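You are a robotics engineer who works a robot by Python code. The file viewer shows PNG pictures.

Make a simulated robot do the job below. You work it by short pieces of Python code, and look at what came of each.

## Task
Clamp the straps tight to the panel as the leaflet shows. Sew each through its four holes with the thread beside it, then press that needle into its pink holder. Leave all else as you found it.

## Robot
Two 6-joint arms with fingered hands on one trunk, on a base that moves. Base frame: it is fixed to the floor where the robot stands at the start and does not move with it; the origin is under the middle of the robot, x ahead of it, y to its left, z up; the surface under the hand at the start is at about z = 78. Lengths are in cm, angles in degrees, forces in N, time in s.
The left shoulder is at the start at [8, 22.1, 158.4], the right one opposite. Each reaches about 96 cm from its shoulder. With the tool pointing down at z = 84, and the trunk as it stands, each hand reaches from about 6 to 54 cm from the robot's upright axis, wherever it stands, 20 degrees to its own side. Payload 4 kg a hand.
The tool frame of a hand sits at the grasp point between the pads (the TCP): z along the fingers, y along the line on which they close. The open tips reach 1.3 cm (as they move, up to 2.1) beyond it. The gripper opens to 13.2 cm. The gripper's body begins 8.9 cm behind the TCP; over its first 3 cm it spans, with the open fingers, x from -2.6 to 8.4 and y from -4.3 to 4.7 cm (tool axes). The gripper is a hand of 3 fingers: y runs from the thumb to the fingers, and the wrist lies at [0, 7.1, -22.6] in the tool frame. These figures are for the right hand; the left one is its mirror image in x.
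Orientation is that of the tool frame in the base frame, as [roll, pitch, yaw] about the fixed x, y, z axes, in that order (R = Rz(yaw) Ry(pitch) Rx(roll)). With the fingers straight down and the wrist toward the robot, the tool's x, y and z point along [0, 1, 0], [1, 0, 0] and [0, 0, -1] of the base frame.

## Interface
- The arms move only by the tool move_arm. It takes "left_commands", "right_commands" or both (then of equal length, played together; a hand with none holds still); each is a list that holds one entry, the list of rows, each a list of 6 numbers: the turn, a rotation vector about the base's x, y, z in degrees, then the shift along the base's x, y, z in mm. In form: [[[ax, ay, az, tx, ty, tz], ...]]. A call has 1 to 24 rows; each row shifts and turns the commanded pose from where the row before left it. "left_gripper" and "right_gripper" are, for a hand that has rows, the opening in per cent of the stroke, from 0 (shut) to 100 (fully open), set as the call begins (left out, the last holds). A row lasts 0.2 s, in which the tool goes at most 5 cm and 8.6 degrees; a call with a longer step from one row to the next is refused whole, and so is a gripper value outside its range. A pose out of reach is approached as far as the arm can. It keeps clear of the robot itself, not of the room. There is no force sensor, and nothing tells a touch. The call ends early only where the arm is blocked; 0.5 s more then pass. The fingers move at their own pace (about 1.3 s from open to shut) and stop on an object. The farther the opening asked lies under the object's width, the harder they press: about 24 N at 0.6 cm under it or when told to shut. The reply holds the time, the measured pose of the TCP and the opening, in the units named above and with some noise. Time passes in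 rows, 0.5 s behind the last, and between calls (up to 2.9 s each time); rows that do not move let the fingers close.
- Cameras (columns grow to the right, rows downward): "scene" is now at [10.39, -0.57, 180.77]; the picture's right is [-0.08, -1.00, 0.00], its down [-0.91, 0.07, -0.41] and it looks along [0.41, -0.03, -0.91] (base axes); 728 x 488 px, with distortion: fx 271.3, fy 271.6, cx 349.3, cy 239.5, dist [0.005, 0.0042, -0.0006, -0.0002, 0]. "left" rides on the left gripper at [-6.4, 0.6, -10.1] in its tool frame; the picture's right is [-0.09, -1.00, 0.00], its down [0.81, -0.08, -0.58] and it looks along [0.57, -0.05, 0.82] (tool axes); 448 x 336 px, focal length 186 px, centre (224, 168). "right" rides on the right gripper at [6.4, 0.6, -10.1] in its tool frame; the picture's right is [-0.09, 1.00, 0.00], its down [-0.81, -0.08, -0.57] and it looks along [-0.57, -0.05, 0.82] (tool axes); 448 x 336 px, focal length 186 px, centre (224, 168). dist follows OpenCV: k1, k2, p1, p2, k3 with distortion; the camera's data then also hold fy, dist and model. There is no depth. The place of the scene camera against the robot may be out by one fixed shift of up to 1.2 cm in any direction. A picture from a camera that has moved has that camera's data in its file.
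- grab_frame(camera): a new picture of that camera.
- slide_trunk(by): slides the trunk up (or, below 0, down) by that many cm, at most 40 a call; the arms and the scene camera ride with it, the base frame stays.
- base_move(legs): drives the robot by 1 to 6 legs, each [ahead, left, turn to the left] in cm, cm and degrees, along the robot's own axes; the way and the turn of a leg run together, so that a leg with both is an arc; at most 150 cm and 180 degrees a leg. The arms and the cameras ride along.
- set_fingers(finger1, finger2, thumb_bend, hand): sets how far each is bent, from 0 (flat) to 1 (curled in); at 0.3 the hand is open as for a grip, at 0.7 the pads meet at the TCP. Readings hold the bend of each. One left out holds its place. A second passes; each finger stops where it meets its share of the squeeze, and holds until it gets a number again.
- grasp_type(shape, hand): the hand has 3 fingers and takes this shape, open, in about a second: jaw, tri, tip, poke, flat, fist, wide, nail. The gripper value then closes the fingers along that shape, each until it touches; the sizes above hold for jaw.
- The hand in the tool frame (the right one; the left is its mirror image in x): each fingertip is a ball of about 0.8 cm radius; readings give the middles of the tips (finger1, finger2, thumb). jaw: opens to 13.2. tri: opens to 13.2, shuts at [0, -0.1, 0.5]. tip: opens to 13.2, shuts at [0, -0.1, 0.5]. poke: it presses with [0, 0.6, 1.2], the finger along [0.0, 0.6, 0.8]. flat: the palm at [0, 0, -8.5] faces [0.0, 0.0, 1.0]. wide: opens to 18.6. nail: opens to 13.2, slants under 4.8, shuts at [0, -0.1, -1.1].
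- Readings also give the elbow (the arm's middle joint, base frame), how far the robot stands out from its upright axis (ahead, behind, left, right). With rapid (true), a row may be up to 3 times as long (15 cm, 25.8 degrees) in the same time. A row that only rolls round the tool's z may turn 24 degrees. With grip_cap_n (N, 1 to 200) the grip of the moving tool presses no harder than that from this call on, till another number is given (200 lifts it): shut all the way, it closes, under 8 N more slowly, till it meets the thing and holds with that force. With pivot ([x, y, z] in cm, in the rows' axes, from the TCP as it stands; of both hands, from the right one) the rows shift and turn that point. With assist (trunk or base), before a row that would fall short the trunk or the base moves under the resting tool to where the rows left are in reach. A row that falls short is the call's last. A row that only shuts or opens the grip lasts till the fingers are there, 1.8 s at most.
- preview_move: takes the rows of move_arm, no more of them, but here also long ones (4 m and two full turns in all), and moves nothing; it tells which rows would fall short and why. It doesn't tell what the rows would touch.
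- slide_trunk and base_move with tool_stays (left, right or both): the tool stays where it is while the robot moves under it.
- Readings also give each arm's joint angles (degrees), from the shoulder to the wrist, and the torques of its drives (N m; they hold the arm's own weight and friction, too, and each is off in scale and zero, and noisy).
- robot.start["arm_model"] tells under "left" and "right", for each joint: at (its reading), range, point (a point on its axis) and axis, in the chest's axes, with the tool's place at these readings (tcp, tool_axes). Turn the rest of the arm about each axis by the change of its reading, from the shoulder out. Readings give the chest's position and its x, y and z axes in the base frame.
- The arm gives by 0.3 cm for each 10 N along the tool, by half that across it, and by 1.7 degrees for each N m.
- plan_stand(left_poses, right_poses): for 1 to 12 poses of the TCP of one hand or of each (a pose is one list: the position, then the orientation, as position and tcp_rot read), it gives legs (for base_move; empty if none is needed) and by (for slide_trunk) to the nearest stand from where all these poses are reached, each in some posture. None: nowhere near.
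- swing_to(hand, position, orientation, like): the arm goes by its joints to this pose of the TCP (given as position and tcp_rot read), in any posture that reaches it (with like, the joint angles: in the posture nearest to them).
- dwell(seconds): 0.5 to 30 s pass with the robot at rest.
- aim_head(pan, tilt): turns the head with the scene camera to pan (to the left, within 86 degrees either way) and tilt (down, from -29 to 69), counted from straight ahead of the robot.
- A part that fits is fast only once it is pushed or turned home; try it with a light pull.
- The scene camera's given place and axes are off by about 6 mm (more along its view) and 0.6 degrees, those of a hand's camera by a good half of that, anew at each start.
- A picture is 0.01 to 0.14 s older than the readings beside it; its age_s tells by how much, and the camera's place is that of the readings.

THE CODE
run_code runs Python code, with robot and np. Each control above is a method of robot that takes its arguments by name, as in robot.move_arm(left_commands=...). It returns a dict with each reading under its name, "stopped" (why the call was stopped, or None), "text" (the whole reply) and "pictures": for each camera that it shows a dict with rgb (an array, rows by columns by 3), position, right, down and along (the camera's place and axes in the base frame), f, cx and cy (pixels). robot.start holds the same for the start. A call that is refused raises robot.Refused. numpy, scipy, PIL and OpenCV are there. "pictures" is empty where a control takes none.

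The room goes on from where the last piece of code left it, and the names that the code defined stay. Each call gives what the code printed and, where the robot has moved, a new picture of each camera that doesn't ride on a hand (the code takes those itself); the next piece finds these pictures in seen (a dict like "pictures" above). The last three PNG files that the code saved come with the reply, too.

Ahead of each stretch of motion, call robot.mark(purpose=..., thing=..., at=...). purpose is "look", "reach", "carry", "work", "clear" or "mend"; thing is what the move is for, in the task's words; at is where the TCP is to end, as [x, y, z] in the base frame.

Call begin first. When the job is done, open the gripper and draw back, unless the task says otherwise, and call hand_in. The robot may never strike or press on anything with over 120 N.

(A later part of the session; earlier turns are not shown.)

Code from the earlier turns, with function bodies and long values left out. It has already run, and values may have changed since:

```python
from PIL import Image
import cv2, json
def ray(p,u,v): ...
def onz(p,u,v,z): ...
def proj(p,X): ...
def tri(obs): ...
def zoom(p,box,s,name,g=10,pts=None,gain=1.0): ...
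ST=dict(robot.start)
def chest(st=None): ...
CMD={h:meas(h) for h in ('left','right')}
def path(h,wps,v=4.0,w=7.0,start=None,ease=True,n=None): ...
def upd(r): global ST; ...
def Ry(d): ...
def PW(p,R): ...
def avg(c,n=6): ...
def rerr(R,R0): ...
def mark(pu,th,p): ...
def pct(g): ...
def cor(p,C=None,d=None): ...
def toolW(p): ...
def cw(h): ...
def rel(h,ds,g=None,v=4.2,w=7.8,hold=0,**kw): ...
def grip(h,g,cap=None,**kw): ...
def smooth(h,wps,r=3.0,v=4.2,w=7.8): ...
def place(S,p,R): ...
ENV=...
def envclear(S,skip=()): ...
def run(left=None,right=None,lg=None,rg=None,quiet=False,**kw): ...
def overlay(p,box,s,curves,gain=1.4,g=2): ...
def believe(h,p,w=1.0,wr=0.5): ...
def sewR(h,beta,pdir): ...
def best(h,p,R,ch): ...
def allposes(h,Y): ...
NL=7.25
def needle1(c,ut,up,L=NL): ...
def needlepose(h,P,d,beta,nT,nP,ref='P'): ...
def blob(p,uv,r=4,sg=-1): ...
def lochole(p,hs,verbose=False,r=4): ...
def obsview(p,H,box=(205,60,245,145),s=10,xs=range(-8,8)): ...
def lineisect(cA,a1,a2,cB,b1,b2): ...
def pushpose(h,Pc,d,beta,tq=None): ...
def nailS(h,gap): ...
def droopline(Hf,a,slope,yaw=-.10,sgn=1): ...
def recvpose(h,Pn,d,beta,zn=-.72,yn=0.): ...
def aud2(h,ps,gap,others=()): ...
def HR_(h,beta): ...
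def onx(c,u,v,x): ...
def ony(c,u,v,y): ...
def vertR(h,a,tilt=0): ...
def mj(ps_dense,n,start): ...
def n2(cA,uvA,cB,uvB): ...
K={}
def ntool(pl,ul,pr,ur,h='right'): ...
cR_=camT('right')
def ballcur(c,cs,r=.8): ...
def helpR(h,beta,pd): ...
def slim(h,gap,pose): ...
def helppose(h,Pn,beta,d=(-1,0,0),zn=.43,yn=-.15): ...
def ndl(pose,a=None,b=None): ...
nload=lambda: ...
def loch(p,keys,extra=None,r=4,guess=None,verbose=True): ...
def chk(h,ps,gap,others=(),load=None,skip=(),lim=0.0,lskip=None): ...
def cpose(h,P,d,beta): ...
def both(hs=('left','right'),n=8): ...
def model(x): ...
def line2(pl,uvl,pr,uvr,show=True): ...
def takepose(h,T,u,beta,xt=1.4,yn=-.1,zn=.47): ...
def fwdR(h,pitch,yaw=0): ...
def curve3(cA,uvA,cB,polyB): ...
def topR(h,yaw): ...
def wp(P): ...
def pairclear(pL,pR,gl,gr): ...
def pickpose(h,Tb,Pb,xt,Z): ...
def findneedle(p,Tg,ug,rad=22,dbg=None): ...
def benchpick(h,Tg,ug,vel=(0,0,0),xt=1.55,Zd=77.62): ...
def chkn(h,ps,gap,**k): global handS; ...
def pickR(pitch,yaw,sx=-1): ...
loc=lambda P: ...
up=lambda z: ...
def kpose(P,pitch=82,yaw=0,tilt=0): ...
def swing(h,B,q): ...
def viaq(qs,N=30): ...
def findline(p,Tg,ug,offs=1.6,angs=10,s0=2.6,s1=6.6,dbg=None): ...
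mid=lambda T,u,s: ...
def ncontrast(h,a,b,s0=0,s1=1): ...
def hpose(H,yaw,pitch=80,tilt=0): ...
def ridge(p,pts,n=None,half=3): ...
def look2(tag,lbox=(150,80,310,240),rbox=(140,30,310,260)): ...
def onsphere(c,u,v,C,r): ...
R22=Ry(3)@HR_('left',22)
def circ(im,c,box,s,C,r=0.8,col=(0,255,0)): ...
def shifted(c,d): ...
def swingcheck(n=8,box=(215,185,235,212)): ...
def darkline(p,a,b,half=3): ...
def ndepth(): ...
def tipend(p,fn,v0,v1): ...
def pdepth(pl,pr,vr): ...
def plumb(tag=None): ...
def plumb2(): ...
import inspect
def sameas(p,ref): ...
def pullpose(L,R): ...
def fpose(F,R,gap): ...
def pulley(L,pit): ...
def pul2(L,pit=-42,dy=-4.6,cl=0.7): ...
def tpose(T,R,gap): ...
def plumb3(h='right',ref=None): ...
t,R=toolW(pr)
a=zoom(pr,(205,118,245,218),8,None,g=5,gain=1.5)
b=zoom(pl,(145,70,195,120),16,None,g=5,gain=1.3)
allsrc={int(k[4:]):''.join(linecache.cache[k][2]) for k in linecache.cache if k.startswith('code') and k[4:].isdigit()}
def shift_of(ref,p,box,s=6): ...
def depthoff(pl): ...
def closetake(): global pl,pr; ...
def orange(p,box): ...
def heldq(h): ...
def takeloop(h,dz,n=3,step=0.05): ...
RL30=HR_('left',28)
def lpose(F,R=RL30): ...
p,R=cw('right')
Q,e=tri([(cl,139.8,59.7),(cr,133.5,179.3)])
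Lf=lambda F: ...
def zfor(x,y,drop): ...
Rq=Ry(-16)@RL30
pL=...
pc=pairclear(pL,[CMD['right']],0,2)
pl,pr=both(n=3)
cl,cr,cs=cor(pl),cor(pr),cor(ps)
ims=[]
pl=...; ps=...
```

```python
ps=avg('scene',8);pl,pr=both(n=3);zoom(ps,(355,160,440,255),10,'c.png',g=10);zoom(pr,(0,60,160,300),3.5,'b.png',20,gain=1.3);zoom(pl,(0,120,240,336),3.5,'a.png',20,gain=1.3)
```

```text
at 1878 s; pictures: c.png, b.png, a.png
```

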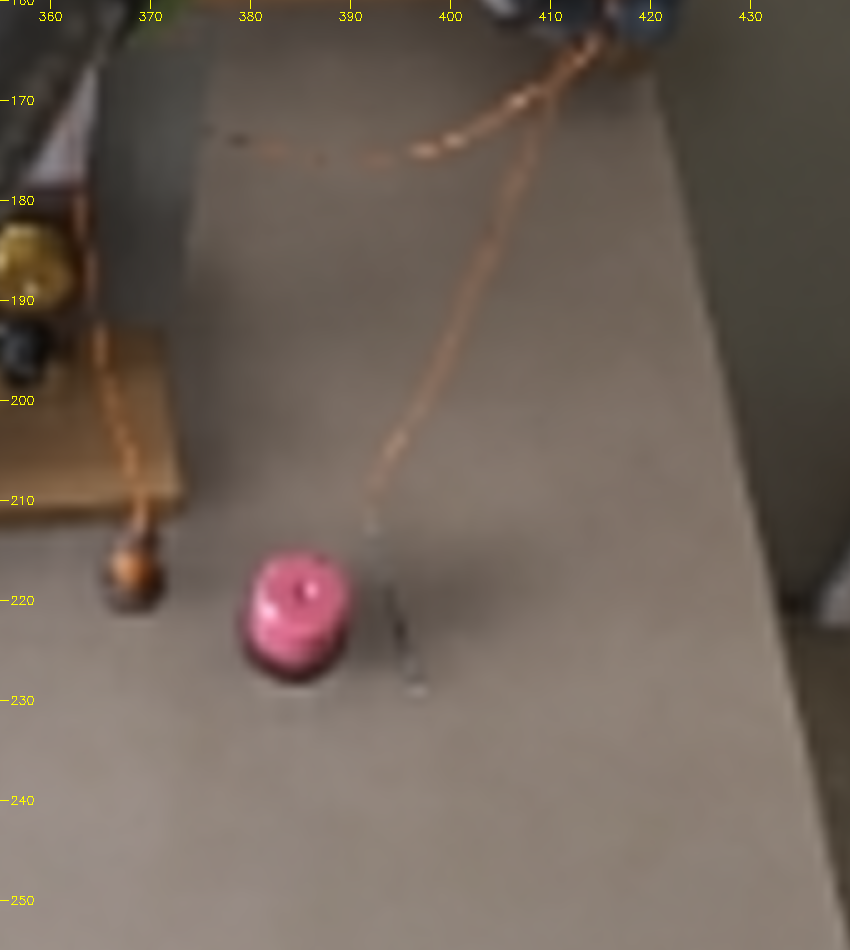

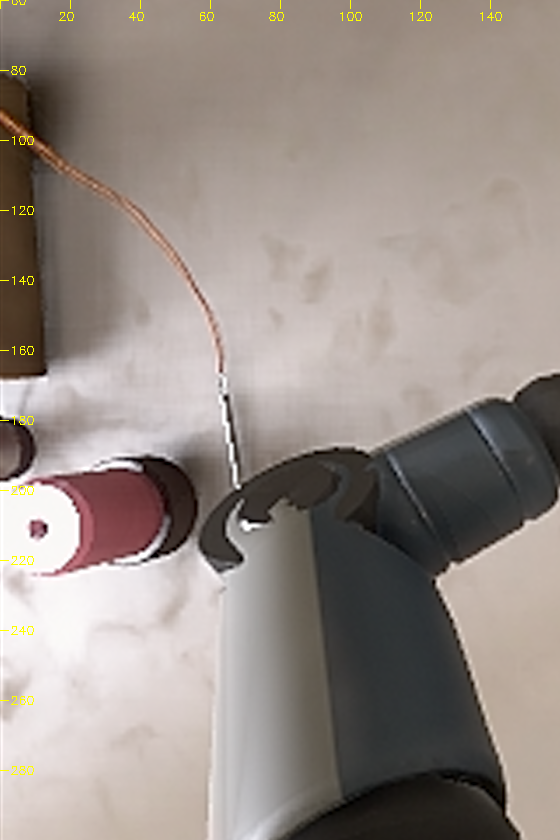

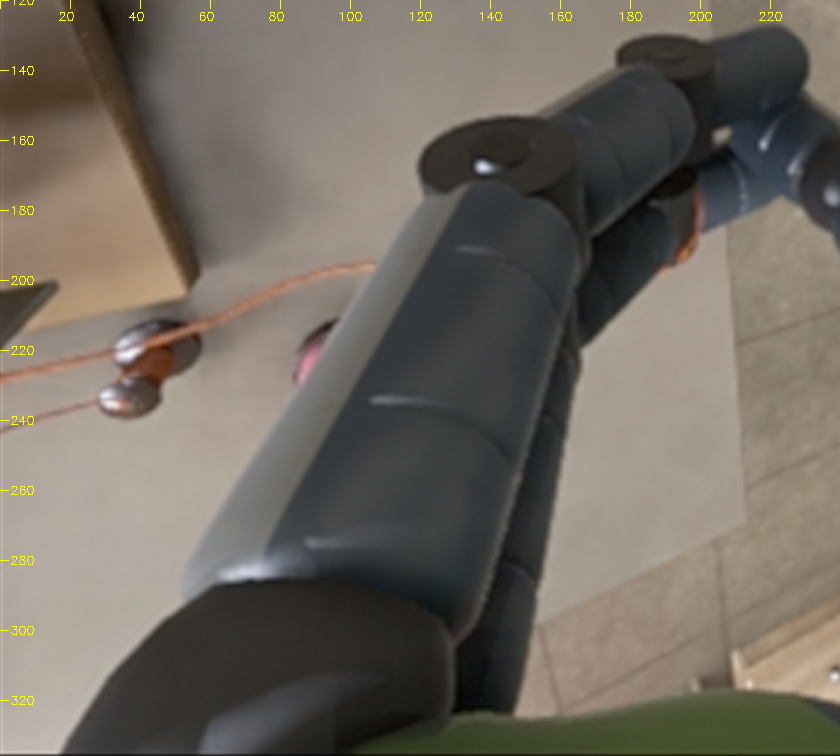

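```python
cl,cr,cs=cor(pl),cor(pr),cor(ps)
T=onz(cr,63.3,166.5,78.1);P2=onz(cr,68,199,78.1);print(T,P2,onz(cs,392.3,212,78.1),onz(cs,396.8,229.3,78.1))
u=(T-P2)/np.linalg.norm(T-P2);G=pickpose('right',T,T-NL*u,1.55,77.5);S=place(nailS('right',1.8),*G)
print(G[0],envclear(S,skip=('table',)),np.min(np.hypot(S[:,0]-59.63,S[:,1]+27.98)-1.75-S[:,3]+np.maximum(S[:,2]-81.4-S[:,3],0)*9))
```

```text
[ 64.31 -31.47  78.1 ] [ 60.17 -31.75  78.1 ] [ 64.17 -31.53  78.1 ] [ 57.07 -32.17  78.1 ]
[ 62.77 -31.72  77.5 ] (np.float64(-0.01644711988080516), 'holdR') 0.16356770929796816
at 1878 s; pictures: none, as the robot has not moved
```

```python
pL=smooth('left',[lpose((72.6,-43.5,97),Rq)],v=0.7);pc=pairclear(pL,[CMD['right']],0,2);print(min(pc));assert chk('left',pL,0,lim=0.3) and min(pc)>1.5
run(left=pL,quiet=True)
ps=avg('scene',6);pr=avg('right',3);zoom(ps,(355,160,440,255),8,'c.png',g=10);zoom(pr,(0,60,160,240),4.5,'b.png',20,gain=1.3)
```

```text
9.1
left 9 rows env (np.float64(1.1), 'ring2R', array([ 72.5, -38.9,  96.8])) other 9.0 load (9, '') margin 10 err 0.08
at 1884 s; pictures: scene, c.png, b.png
```

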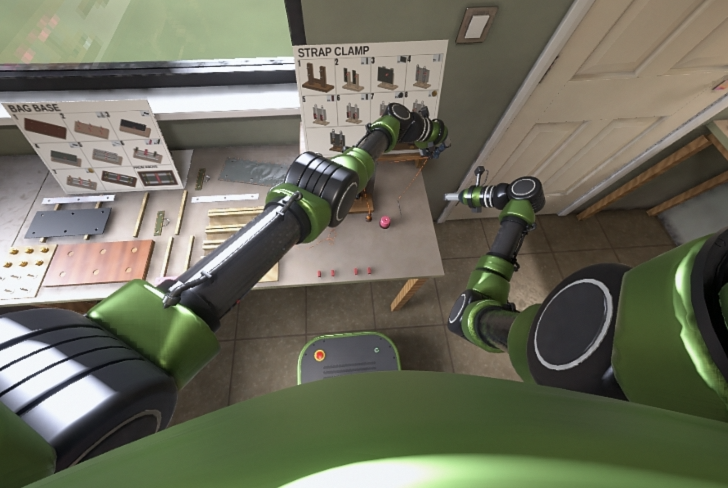

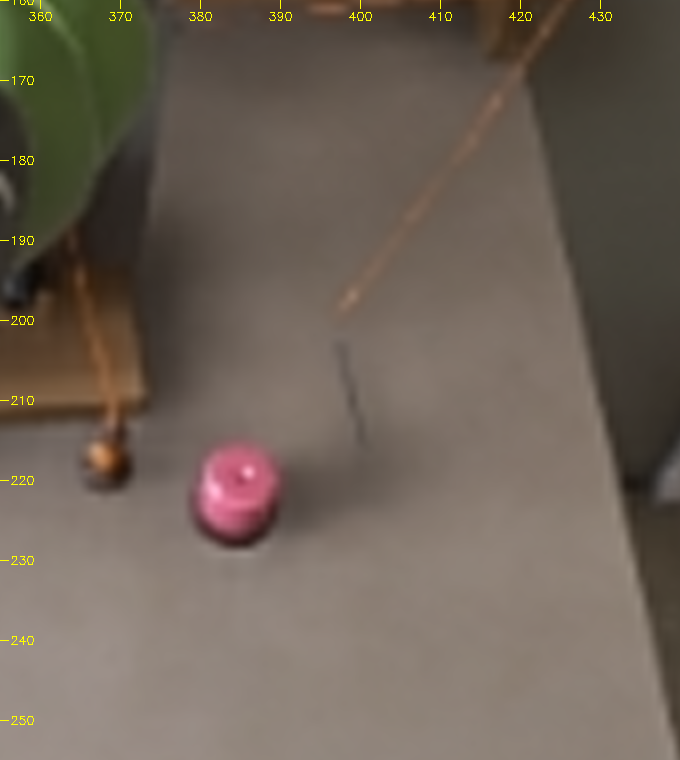

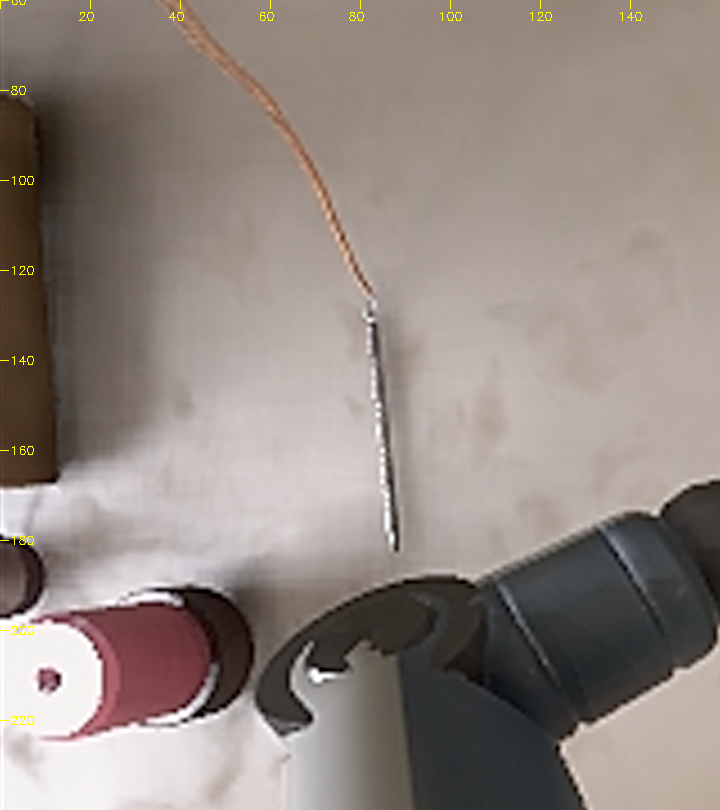

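```python
LW=(np.array([66.5,-12.5,111.0]),HR_('left',22))
p1=smooth('left',[lpose((71.2,-41.5,95.0),Rq)],v=0.8)
p2=[p1[-1]]*4
CM=CMD['left'];CMD['left']=p1[-1]
p2+=smooth('left',[((72.5,-40,103),Ry(-10)@HR_('left',20)),((71,-31,111),HR_('left',20)),LW],r=3,v=2.6);ok2=chk('left',p2,9,lim=0.2);CMD['left']=CM
assert chk('left',p1,0,lim=0.2) and ok2
mark('clear','right thread',LW[0])
run(left=p1,quiet=True);run(left=p2,lg=pct(9),grip_cap_n=15)
ps=avg('scene',6);pr=avg('right',3);zoom(ps,(345,140,440,255),8,'c.png',g=10);zoom(pr,(0,20,200,240),4,'b.png',20,gain=1.3)
c4=cor(K['l4r']);zoom(K['l4r'],(170,170,300,270),6,'a.png',10,gain=1.5,pts=None)
```

```text
left 20 rows env (np.float64(0.42), 'ring2L', array([ 66.5, -12.5, 111. ])) other 9.0 load (9, '') margin 14 err 0.01
left 5 rows env (np.float64(2.23), 'ring2R', array([ 72.2, -41.6,  95.9])) other 9.0 load (9, '') margin 10 err 0.03
t 1891.8
left W [ 66.69 -12.7  111.01] err [ 0.19 -0.2   0.01] rot err [ 0.12 -0.02  0.09] gap 8.98 q [  -8.6   34.1   92.5   62.7 -100.5  125.8]
at 1892 s; pictures: scene, c.png, b.png, a.png
```

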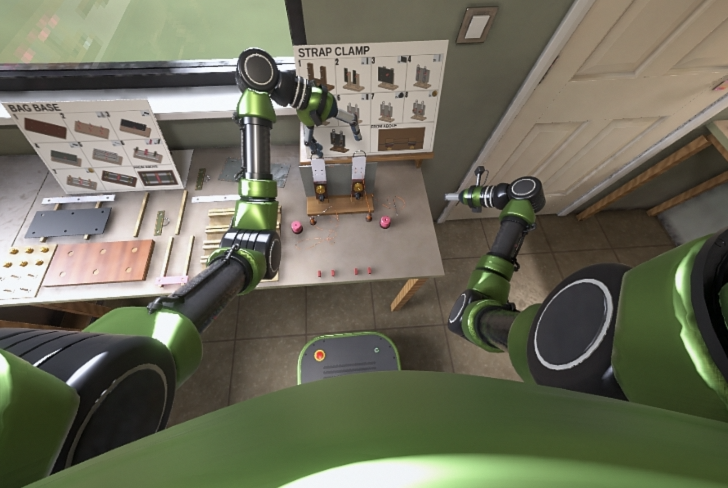

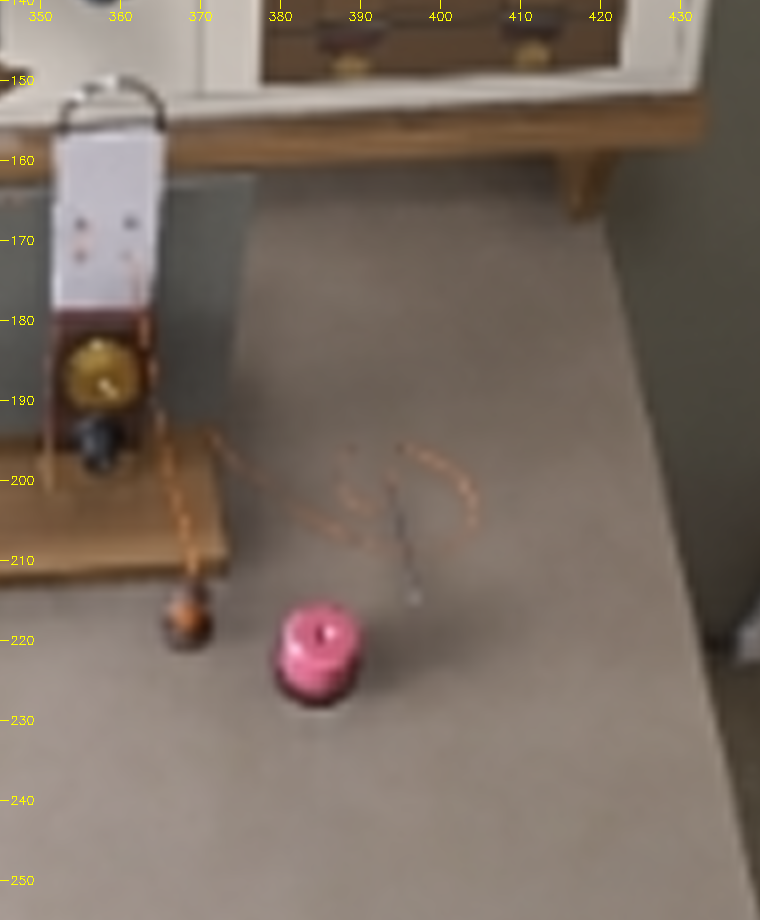

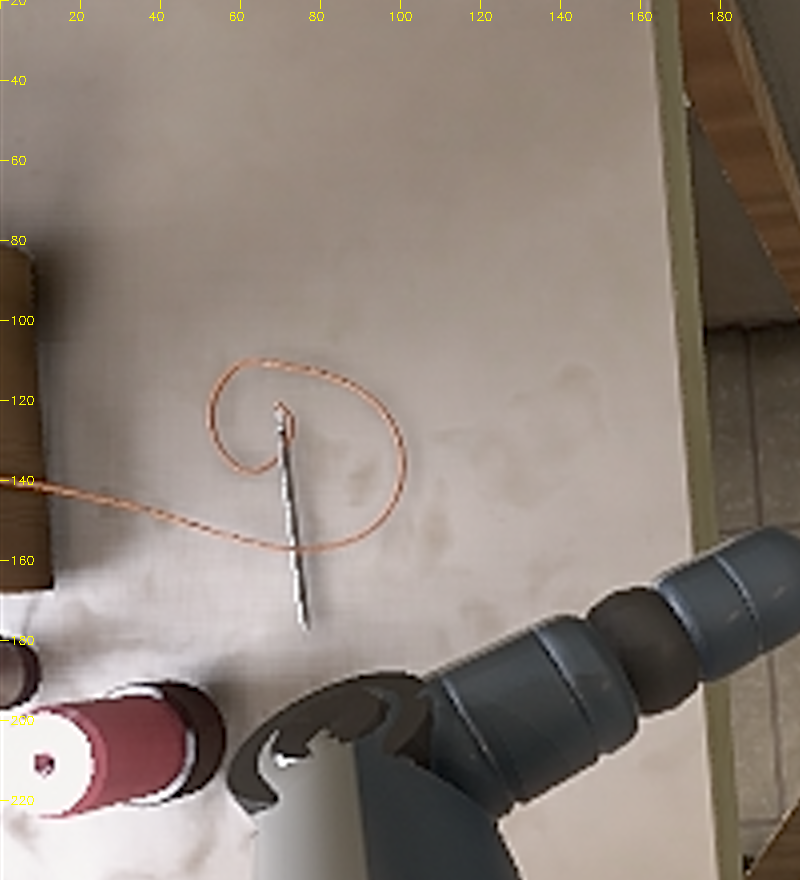

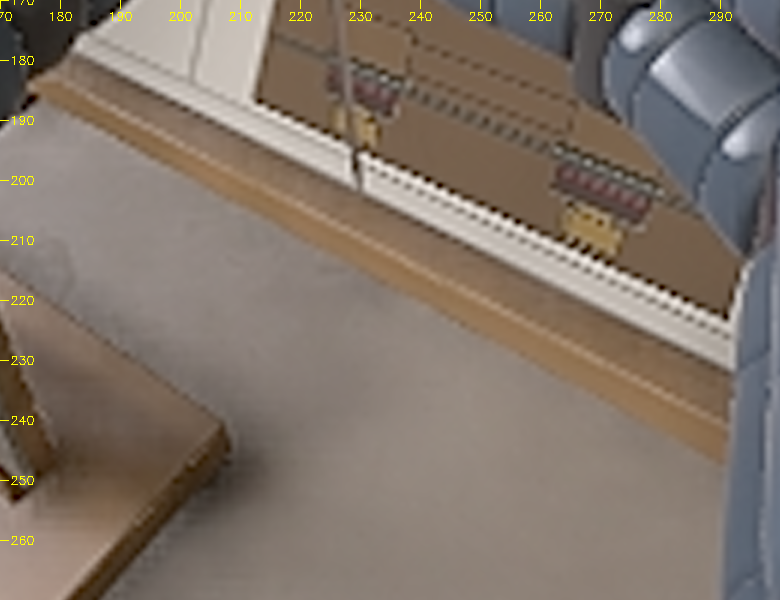

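```python
cr=cor(pr);T=onz(cr,69.8,121,78.1);P2=onz(cr,76.3,177.3,78.1);print(T,P2,np.linalg.norm(T-P2))
print([onz(c4,*uv,92.6).round(1) for uv in ((250,221),(210,200.5),(290,241))],[onx(c4,*uv,75.6).round(1) for uv in ((250,226.5),(290,247.5))])
c3=cor(K['p3'][0]);print([onz(c3,*uv,92.6).round(1) for uv in ((200,86),(200,74.5))],onx(c3,200,92.3,75.6).round(1))
u=(T-P2)/np.linalg.norm(T-P2);G=pickpose('right',T,P2,1.55,77.5);S=place(nailS('right',1.8),*G);print(G[0],envclear(S,skip=('table',)),best('right',*G,chest()))
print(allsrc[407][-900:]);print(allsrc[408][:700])
```

```text
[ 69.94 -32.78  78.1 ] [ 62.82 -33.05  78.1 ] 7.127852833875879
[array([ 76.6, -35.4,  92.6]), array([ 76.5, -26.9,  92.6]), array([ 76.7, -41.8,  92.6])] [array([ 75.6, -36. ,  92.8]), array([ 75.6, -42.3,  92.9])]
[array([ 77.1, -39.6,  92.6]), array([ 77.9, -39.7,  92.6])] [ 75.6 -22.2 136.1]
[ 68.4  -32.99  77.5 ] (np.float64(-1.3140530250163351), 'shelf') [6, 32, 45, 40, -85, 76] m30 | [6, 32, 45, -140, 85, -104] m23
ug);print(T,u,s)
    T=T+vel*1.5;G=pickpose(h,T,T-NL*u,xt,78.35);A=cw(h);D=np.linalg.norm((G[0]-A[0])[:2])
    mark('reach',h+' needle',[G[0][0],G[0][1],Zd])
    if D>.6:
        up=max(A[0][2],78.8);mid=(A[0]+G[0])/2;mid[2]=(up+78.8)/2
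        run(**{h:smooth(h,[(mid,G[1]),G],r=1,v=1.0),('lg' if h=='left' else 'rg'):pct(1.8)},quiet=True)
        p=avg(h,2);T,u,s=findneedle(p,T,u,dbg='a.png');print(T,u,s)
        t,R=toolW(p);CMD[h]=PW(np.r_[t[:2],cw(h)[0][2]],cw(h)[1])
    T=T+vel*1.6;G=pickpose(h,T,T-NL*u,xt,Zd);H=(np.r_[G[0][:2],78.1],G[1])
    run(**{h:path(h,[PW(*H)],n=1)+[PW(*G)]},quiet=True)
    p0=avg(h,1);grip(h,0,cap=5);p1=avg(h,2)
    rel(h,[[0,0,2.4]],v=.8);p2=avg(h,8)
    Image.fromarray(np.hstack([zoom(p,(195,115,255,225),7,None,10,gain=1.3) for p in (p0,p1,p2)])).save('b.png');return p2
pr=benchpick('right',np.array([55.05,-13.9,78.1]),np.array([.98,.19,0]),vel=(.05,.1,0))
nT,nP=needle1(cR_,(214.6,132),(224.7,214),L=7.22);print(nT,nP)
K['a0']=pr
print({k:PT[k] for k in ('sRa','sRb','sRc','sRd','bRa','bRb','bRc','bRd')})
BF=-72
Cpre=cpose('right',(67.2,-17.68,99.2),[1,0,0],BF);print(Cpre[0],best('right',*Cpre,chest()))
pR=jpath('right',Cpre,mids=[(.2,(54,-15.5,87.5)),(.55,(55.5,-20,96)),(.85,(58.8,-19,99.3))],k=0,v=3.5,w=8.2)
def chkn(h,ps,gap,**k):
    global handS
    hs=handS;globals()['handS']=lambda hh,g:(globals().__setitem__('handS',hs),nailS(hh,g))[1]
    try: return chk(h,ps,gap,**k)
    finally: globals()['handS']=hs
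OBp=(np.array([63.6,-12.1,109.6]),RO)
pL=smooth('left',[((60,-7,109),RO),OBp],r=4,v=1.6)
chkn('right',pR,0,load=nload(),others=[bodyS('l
at 1892 s; pictures: none, as the robot has not moved
```

```python
ENV['shelf']=((76.3,-47,91.0),(90,0,92.7));ENV['shelfleg']=((79,-47,78),(90,-41,91))
G=pickpose('right',T,P2,1.6,78.4)
pR=smooth('right',[((65.5,-39,83.5),fwdR('right',10,1)),(G[0]+[-0.6,-0.3,1.0],G[1]),G],r=2,v=2.2)
assert chkn('right',pR,1.8,lim=0.3,skip=('table',))
mark('reach','right needle',[G[0][0],G[0][1],77.4])
run(right=pR+[pR[-1]],rg=pct(1.8),grip_cap_n=15)
pr=avg('right',5);K['q1']=pr;zoom(pr,(170,90,280,230),7,'b.png',10,gain=1.3)
```

```text
right 12 rows env (np.float64(0.5), 'shelf', array([ 67.9, -33.3,  79.2])) other 9.0 load (9, '') margin 20 err 0.00
t 1895.3
right W [ 68.34 -33.18  78.41] err [-0.01 -0.19  0.01] rot err [ 0.07  0.07 -0.31] gap 1.79 q [  6.6  29.6  51.4  39.7 -87.7  78.2]
at 1895 s; pictures: scene, b.png
```

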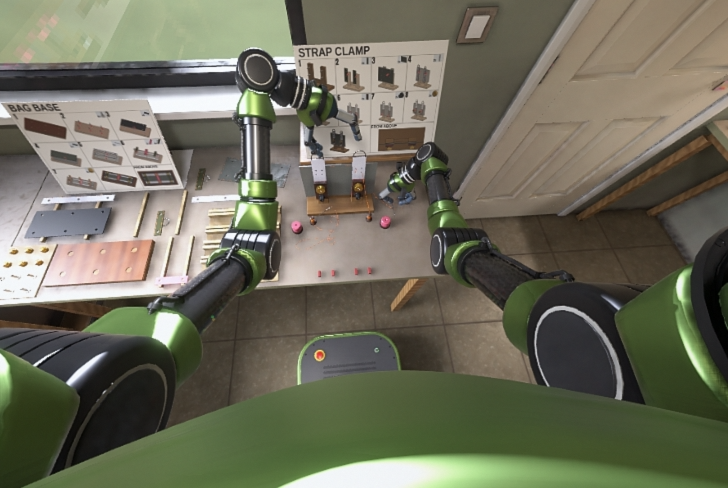

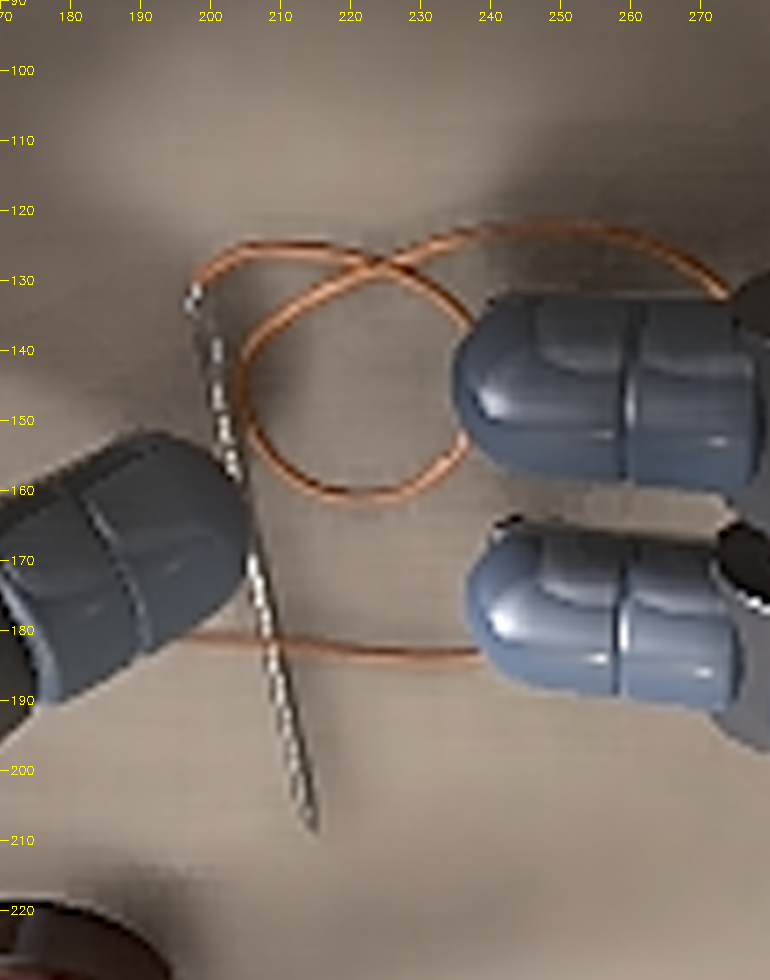

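```python
def ndfit(p,T0,P0,rng=1.2,ang=14):
    """needle on the bench near the old place: best line by contrast that is not orange"""
    p['d']=np.zeros(6);c=cor(p);I=np.asarray(p['rgb'],np.float32);G_=I.mean(2);Cn=np.abs(G_-cv2.medianBlur(G_.astype(np.uint8),11))
    o=(I[...,0]-I[...,2])/(I[...,0]+1);bad=cv2.dilate(((o>.36)|((I[...,2]-I[...,0])>6)).astype(np.uint8),np.ones((3,3),np.uint8))>0
    Cn=np.minimum(Cn,50);Cn[bad]=8;M=(T0+P0)/2;a0=np.arctan2(*(T0-P0)[[1,0]]);bst=(0,)
    for a in a0+np.radians(np.arange(-ang,ang+.1,.7)):
        u=np.array([np.cos(a),np.sin(a),0]);nn=np.array([-u[1],u[0],0]);offs=np.arange(-rng,rng,.04)
        X=M+offs[:,None,None]*nn+np.linspace(-3.4,2.6,50)[None,:,None]*u;q=proj(c,X).astype(np.float32)
        s=cv2.remap(Cn,q[...,0].copy(),q[...,1].copy(),cv2.INTER_LINEAR).mean(1);i=s.argmax()
        if s[i]>bst[0]: bst=(s[i],u,M+offs[i]*nn)
    s,u,M=bst;return M+u*NL/2,M-u*NL/2,s
cq=cor(K['q1']);T0=onz(cq,197.5,131,78.1);P0=onz(cq,214.7,209,78.1);t0=ST['t'];print(T0,P0,np.linalg.norm(T0-P0))
p=avg('right',2);T1,P1,s=ndfit(p,T0,P0);print(T1,P1,s,ndfit(K['q1'],T0,P0))
zoom(p,(160,100,270,230),6,'b.png',10,gain=1.3,pts=None);im=overlay(p,(160,100,270,230),6,[(proj(cor(p),np.linspace(T1,P1,12)),(255,0,0))],gain=1.3,g=10);Image.fromarray(im).save('b.png')
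```

```text
[ 69.93 -31.77  78.1 ] [ 62.67 -32.21  78.1 ] 7.27147256376962
[ 69.86 -30.89  78.1 ] [ 62.62 -31.42  78.1 ] 14.813733 (array([ 69.92, -31.82,  78.1 ]), array([ 62.68, -32.08,  78.1 ]), np.float32(18.78591))
at 1898 s; pictures: b.png
```

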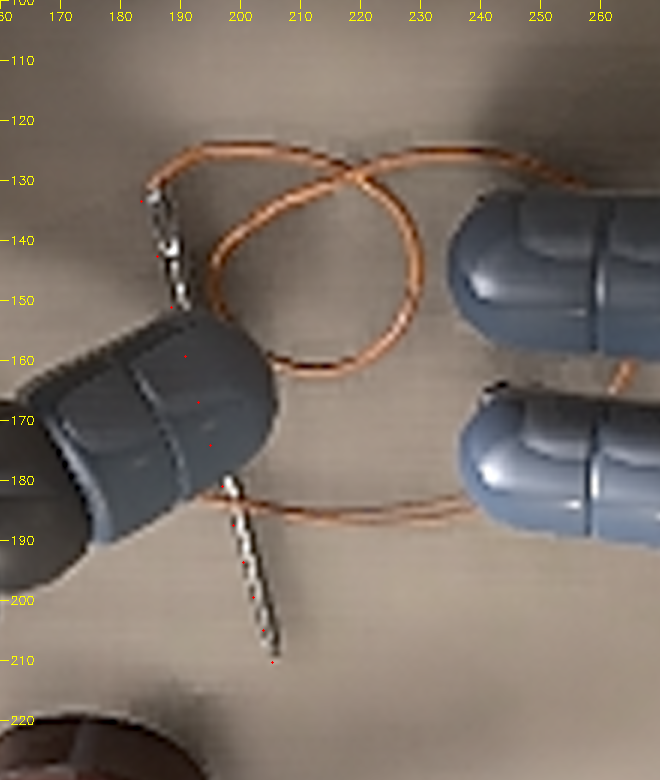

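```python
def pick2(h,T1,P1,vel,xt=1.6,Zd=77.35,lift=(0,0,2.4),lead=1.3,ymax=None):
    p=avg(h,2);T,P,s=ndfit(p,T1+np.array(vel)*2.9,P1+np.array(vel)*2.9);print(T,P,s)
    t,R=toolW(p);CMD[h]=PW(np.r_[t[:2],cw(h)[0][2]],cw(h)[1]);T=T+np.array(vel)*lead;P=P+np.array(vel)*lead
    G=pickpose(h,T,P,xt,Zd);H=(np.r_[G[0][:2],78.25],G[1]);print(G[0],envclear(place(nailS(h,1.8),*G),skip=('table',)))
    assert envclear(place(nailS(h,1.8),*G),skip=('table',))[0]>-0.1
    D=np.linalg.norm((G[0]-cw(h)[0])[:2])
    run(**{h:path(h,[PW(*H)],n=max(1,int(np.ceil(D/1.6))))+[PW(*G)]},quiet=True)
    p0=avg(h,1);grip(h,0,cap=5);p1=avg(h,2)
    rel(h,[lift],v=.8);p2=avg(h,8);print(ST[h+'_fingertips'])
    Image.fromarray(np.hstack([zoom(p,(190,110,260,225),6.5,None,10,gain=1.3) for p in (p0,p1,p2)])).save('b.png');return p2
pr=pick2('right',T1,P1,(0,0.28,0),lift=(-1.0,-0.8,2.2),lead=1.0)
```

```text
[ 69.9  -30.96  78.1 ] [ 62.66 -31.32  78.1 ] 16.01641
[ 68.31 -30.91  77.35] (np.float64(0.8014828165444974), 'jigbase')
t 1903.4 gap 0.0 [[1.23, 0.46, -1.07], [-1.18, 0.62, -1.17], [0.01, -0.83, -1.28]] [0.76, 0.76, 0.59]
t 1904.9
right W [ 67.32 -31.54  79.46] err [ 0.01  0.17 -0.09] rot err [ 0.13  0.01 -0.31] gap 0.0 q [  5.1  26.7  58.1  39.8 -90.1  81.3]
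[[1.17, 0.39, -1.16], [-1.17, 0.24, -1.1], [0.01, -0.69, -1.36]]
at 1905 s; pictures: scene, b.png
```

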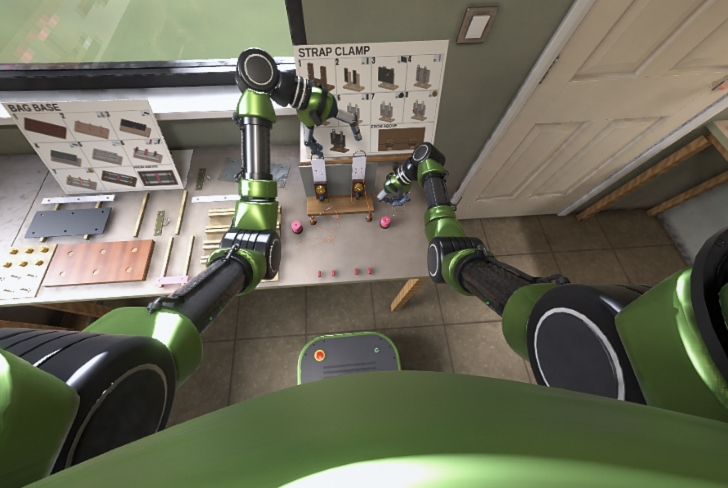

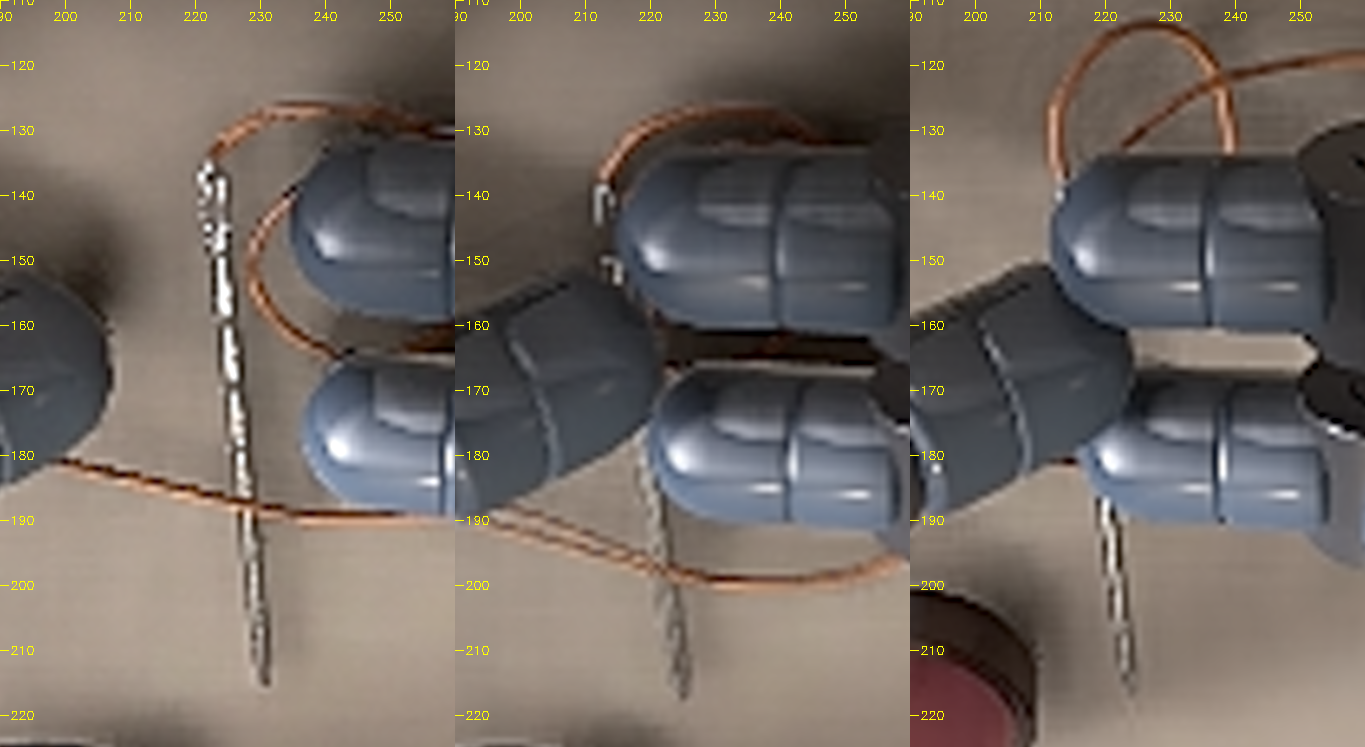

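```python
p=avg('right',10);print(needle1(cR_,(212.7,138.5),(224,217),L=7.25))
nP=onz(cR_,224,217,-0.5);nT=onz(cR_,212.6,138,-0.5);nT=nP+(nT-nP)/np.linalg.norm(nT-nP)*7.25;print(nT,nP)
Yb,Zb=-19.44,99.22
Cpre=cpose('right',(69.6,Yb,Zb+0.02),[-1,0,0],-48);p0,R0_=cw('right')
pR=smooth('right',[((66.8,-32.5,87),sewR('right',-12,[-1,0,0])),((70.5,-32.5,96),sewR('right',-35,[-1,0,0])),((75.3,-27,100.5),Cpre[1]),Cpre],r=2.5,v=2.4)
LM=(np.array([69.5,-13.2,109.7]),R22);pL=[CMD['left']]*4+smooth('left',[LM],v=1.0)
okR=chkn('right',pR,0,load=nload(),lim=0.1,skip=('table',));okL=chk('left',pL,5.5,lim=0.1);pc=pairclear(pL,pR,5.5,0);print(min(pc))
assert okR and okL and min(pc)>1
mark('carry','right needle to the back of hole b',Cpre[0])
run(left=pL,right=pR,lg=pct(5.5))
pl,pr=both();K['r1']=(pl,pr);print(ST['right_fingertips'])
zoom(pl,(100,20,340,220),4.5,'a.png',10,gain=1.3);zoom(pr,(130,90,310,260),6,'b.png',10,gain=1.4)
```

```text
(array([ 1.38, -0.38, -0.4 ]), array([-5.87, -0.37, -0.4 ]))
[ 1.5  -0.37 -0.5 ] [-5.75 -0.36 -0.5 ]
right 15 rows env (np.float64(0.64), 'shelf', array([ 67.3, -31.8,  80.1])) other 9.0 load (np.float64(0.72), 'stripR', array([ 75.3, -20.5,  98.9])) margin 10 err 0.00
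left 9 rows env (np.float64(0.89), 'ring2L', array([ 69.5, -13.2, 109.7])) other 9.0 load (9, '') margin 14 err 0.01
7.1
t 1912.7
left W [ 69.67 -13.26 109.73] err [ 0.17 -0.06  0.03] rot err [-0.15 -0.05 -0.03] gap 5.49 q [ -8.7  38.7  81.9  62.7 -98.8 123. ]
right W [ 75.44 -19.26  98.69] err [0.09 0.06 0.05] rot err [-0.16  0.   -0.29] gap 0.0 q [  6.4  42.1  42.8  87.3 -94.9  84.5]
[[1.18, 0.34, -1.1], [-1.17, 0.24, -1.1], [-0.04, -0.7, -1.25]]
at 1913 s; pictures: scene, a.png, b.png
```

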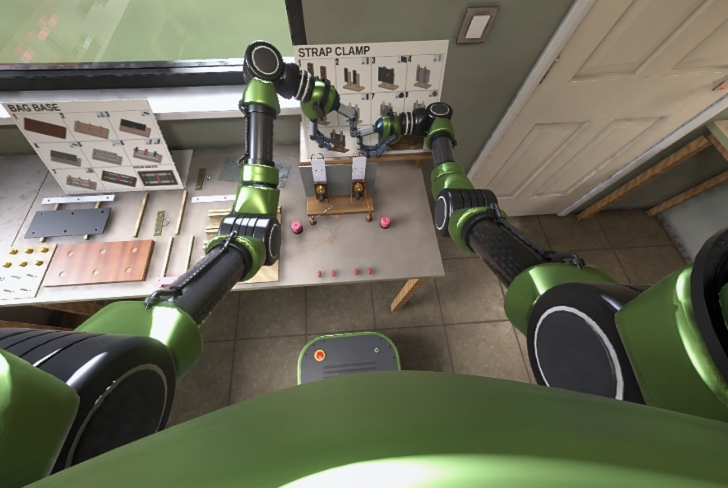

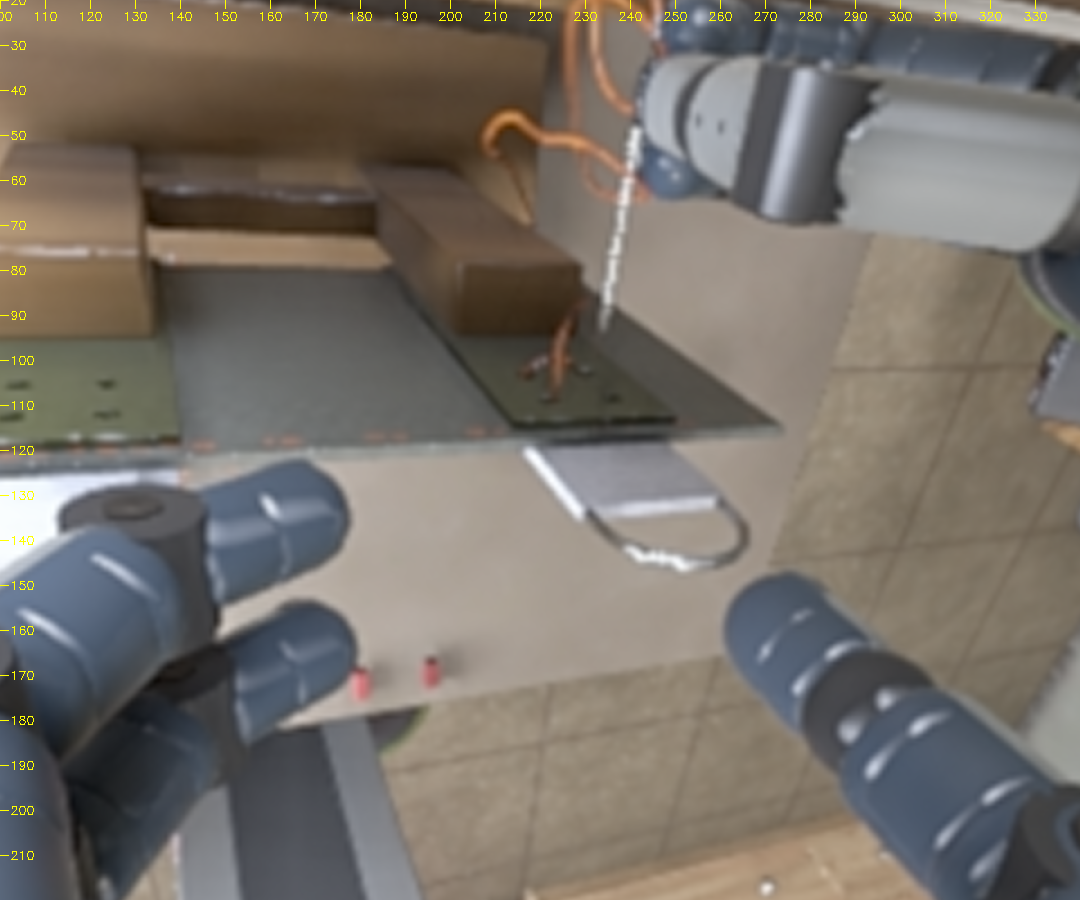

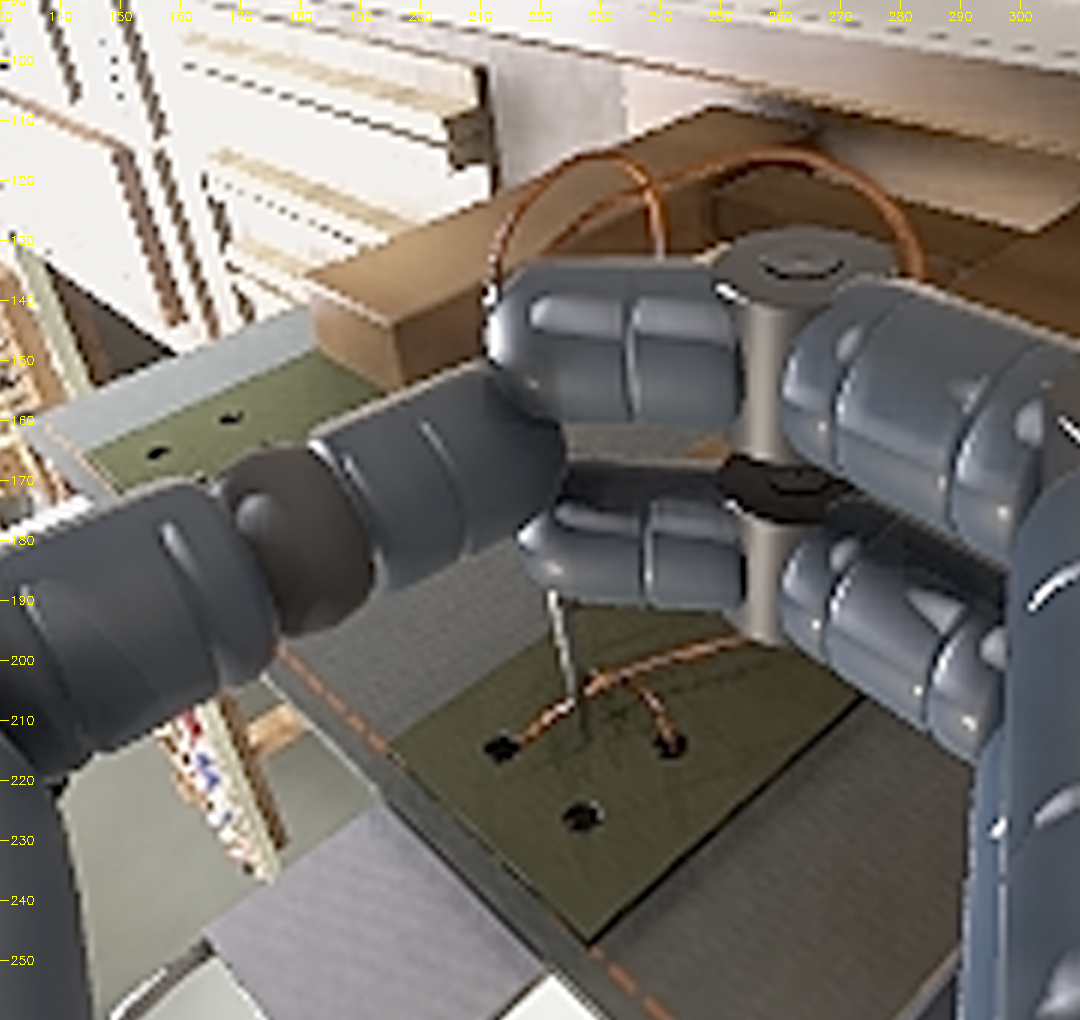

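```python
o=loch(pr,['bRa','bRb','bRd'],guess=[(213.5,214.8),(226.7,226.2),(241.3,214.3)],r=3)
o=loch(pl,['bRb','bRd','bLc','bLd','bLb'],r=2.5,guess=[(236.3,108.5),(229.7,102.3),(103.7,105.7),(123.7,105.3),(123.7,112)],extra={'RpF_L':(201.3,94.3),'RpB_L':(201.7,78.5),'RpB_R':(229,78.7),'LpF_R':(134.3,94.5)})
cl,cr=cor(pl),cor(pr);t,R=toolW(pr)
a=zoom(pl,(222,42,252,112),12,None,g=5,gain=1.3);b=zoom(pr,(212,180,242,236),15,None,g=5,gain=1.7);Image.fromarray(np.hstack([a,b])).save('a.png')
Q,e=tri([(cl,233.8,93.3),(cr,227.6,213.6)]);print(Q,e,R.T@(Q-t));print(ndl((t,R)))
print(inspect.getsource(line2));line2(pl,[(241.5,49),(234.3,90)],pr,[(222,189),(227.6,213.6)])
```

```text
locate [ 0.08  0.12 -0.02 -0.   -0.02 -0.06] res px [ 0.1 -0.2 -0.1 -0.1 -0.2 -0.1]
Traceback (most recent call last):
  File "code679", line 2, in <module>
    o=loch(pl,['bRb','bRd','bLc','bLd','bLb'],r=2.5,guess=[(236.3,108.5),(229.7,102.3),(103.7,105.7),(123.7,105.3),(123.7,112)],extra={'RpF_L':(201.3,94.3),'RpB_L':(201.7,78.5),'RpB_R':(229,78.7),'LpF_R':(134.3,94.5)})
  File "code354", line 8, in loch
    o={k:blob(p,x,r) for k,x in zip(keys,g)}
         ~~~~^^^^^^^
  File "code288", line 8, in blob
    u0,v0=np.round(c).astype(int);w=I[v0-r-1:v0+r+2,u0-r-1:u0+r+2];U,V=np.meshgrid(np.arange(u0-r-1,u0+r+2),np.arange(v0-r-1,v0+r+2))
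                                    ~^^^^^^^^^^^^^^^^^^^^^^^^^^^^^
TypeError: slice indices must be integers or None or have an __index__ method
at 1913 s; pictures: none, as the robot has not moved
```

```python
o=loch(pl,['bRb','bLc','bLd','bLb'],r=3,guess=[(236.3,108.5),(103.7,105.7),(123.7,105.3),(123.7,112)],extra={'RpF_L':(201.3,94.3),'RpB_L':(201.7,78.5),'RpB_R':(229,78.7),'LpF_R':(134.3,94.5)})
cl,cr=cor(pl),cor(pr);t,R=toolW(pr)
a=zoom(pl,(222,42,252,112),12,None,g=5,gain=1.3);b=zoom(pr,(212,180,242,236),15,None,g=5,gain=1.7);Image.fromarray(np.hstack([a,b])).save('a.png')
Q,e=tri([(cl,233.8,93.3),(cr,227.6,213.6)]);print(Q,e,R.T@(Q-t));print(ndl((t,R)))
line2(pl,[(241.5,49),(234.3,90)],pr,[(222,189),(227.6,213.6)])
```

```text
locate [-0.04 -0.02  0.12 -0.18  0.09 -0.04] res px [-1.2 -0.3 -0.6  0.  -0.  -0.1 -0.2 -0.1  0.7  0.4  1.  -0.3  1.1  0.3  0.   0.6]
[ 70.22 -19.36  98.89] [[0.9, 1.3], [-0.2, -2.2]] [-5.27 -0.03 -0.34]
(array([ 76.99, -19.29,  99.24]), array([ 69.74, -19.25,  99.24]))
line [ 68.3  -19.22  98.69] [1.   0.   0.07]
  left [array([-1.2 , -1.33, 12.4 ]), array([ 0.  , -1.28, 12.54]), array([ 1.2 , -1.22, 12.69])]
  right [array([-1.2 , -0.33, -0.39]), array([ 0.  , -0.41, -0.45]), array([ 1.2 , -0.48, -0.5 ])]
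at 1913 s; pictures: a.png
```

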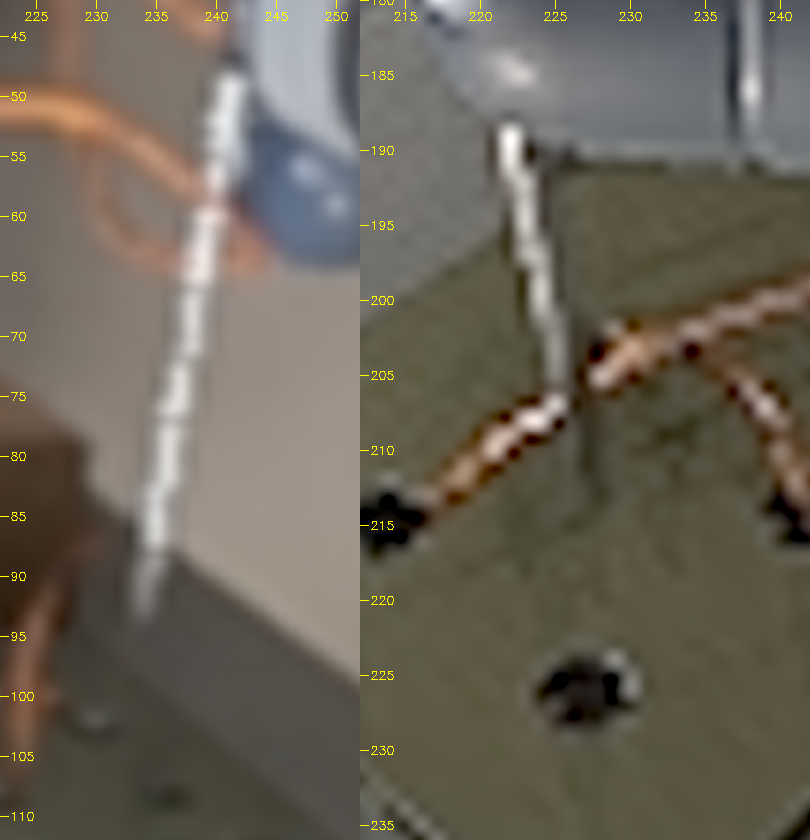

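```python
P,u=line2(pl,[(241.2,50),(235,86)],pr,[(222.7,190),(226.6,212.5)])
def along(c,uv,P,u):
    d=ray(c,*uv);A=np.array([u,-d]).T;s=np.linalg.lstsq(A,np.array(c['position'])-P,rcond=None)[0];return P+s[0]*u
print(along(cl,(233.7,94),P,u),along(cr,(226.8,213.5),P,u),along(cr,(211.5,137.5),P,u))
Pp=(along(cl,(233.7,94),P,u)+along(cr,(226.8,213.5),P,u))/2
nP=R.T@(Pp-t);nT=R.T@(Pp+7.25*u-t);print(nT,nP)
believe('right',pr,wr=1.0);believe('left',pl)
C1=cpose('right',(69.0,Yb,Zb+0.01),[-1,0,0],-48);print(C1[0]-cw('right')[0],rerr(C1[1],cw('right')[1]))
pR=smooth('right',[(C1[0]+[0.5,0,0],C1[1]),C1],r=0.3,v=0.5);assert chkn('right',pR,0)
mark('work','right needle through hole b',C1[0]-[3.7,0,0])
run(right=pR+[pR[-1]],quiet=True)
pl,pr=both(n=10);K['r2']=(pl,pr)
a=zoom(pl,(222,52,252,122),12,None,g=5,gain=1.3);b=zoom(pr,(208,180,244,236),15,None,g=5,gain=1.7);Image.fromarray(np.hstack([a,b])).save('a.png')
```

```text
line [ 68.3  -19.18  98.8 ] [ 1.   -0.01  0.04]
  left [array([-1.2 , -1.33, 12.35]), array([ 0.  , -1.28, 12.45]), array([ 1.2 , -1.22, 12.55])]
  right [array([-1.2 , -0.24, -0.36]), array([ 0.  , -0.27, -0.4 ]), array([ 1.2 , -0.31, -0.43])]
[ 70.29 -19.2   98.88] [ 69.82 -19.2   98.87] [ 76.98 -19.29  99.16]
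[ 1.8  -0.32 -0.45] [-5.44 -0.12 -0.22]
[-1.07 -0.17  0.13] [0.15 2.34 0.76]
right 4 rows env (np.float64(0.93), 'leaf', array([ 75.4, -19.2,  98.7])) other 9.0 load (9, '') margin 19 err 0.00
at 1915 s; pictures: scene, a.png
```

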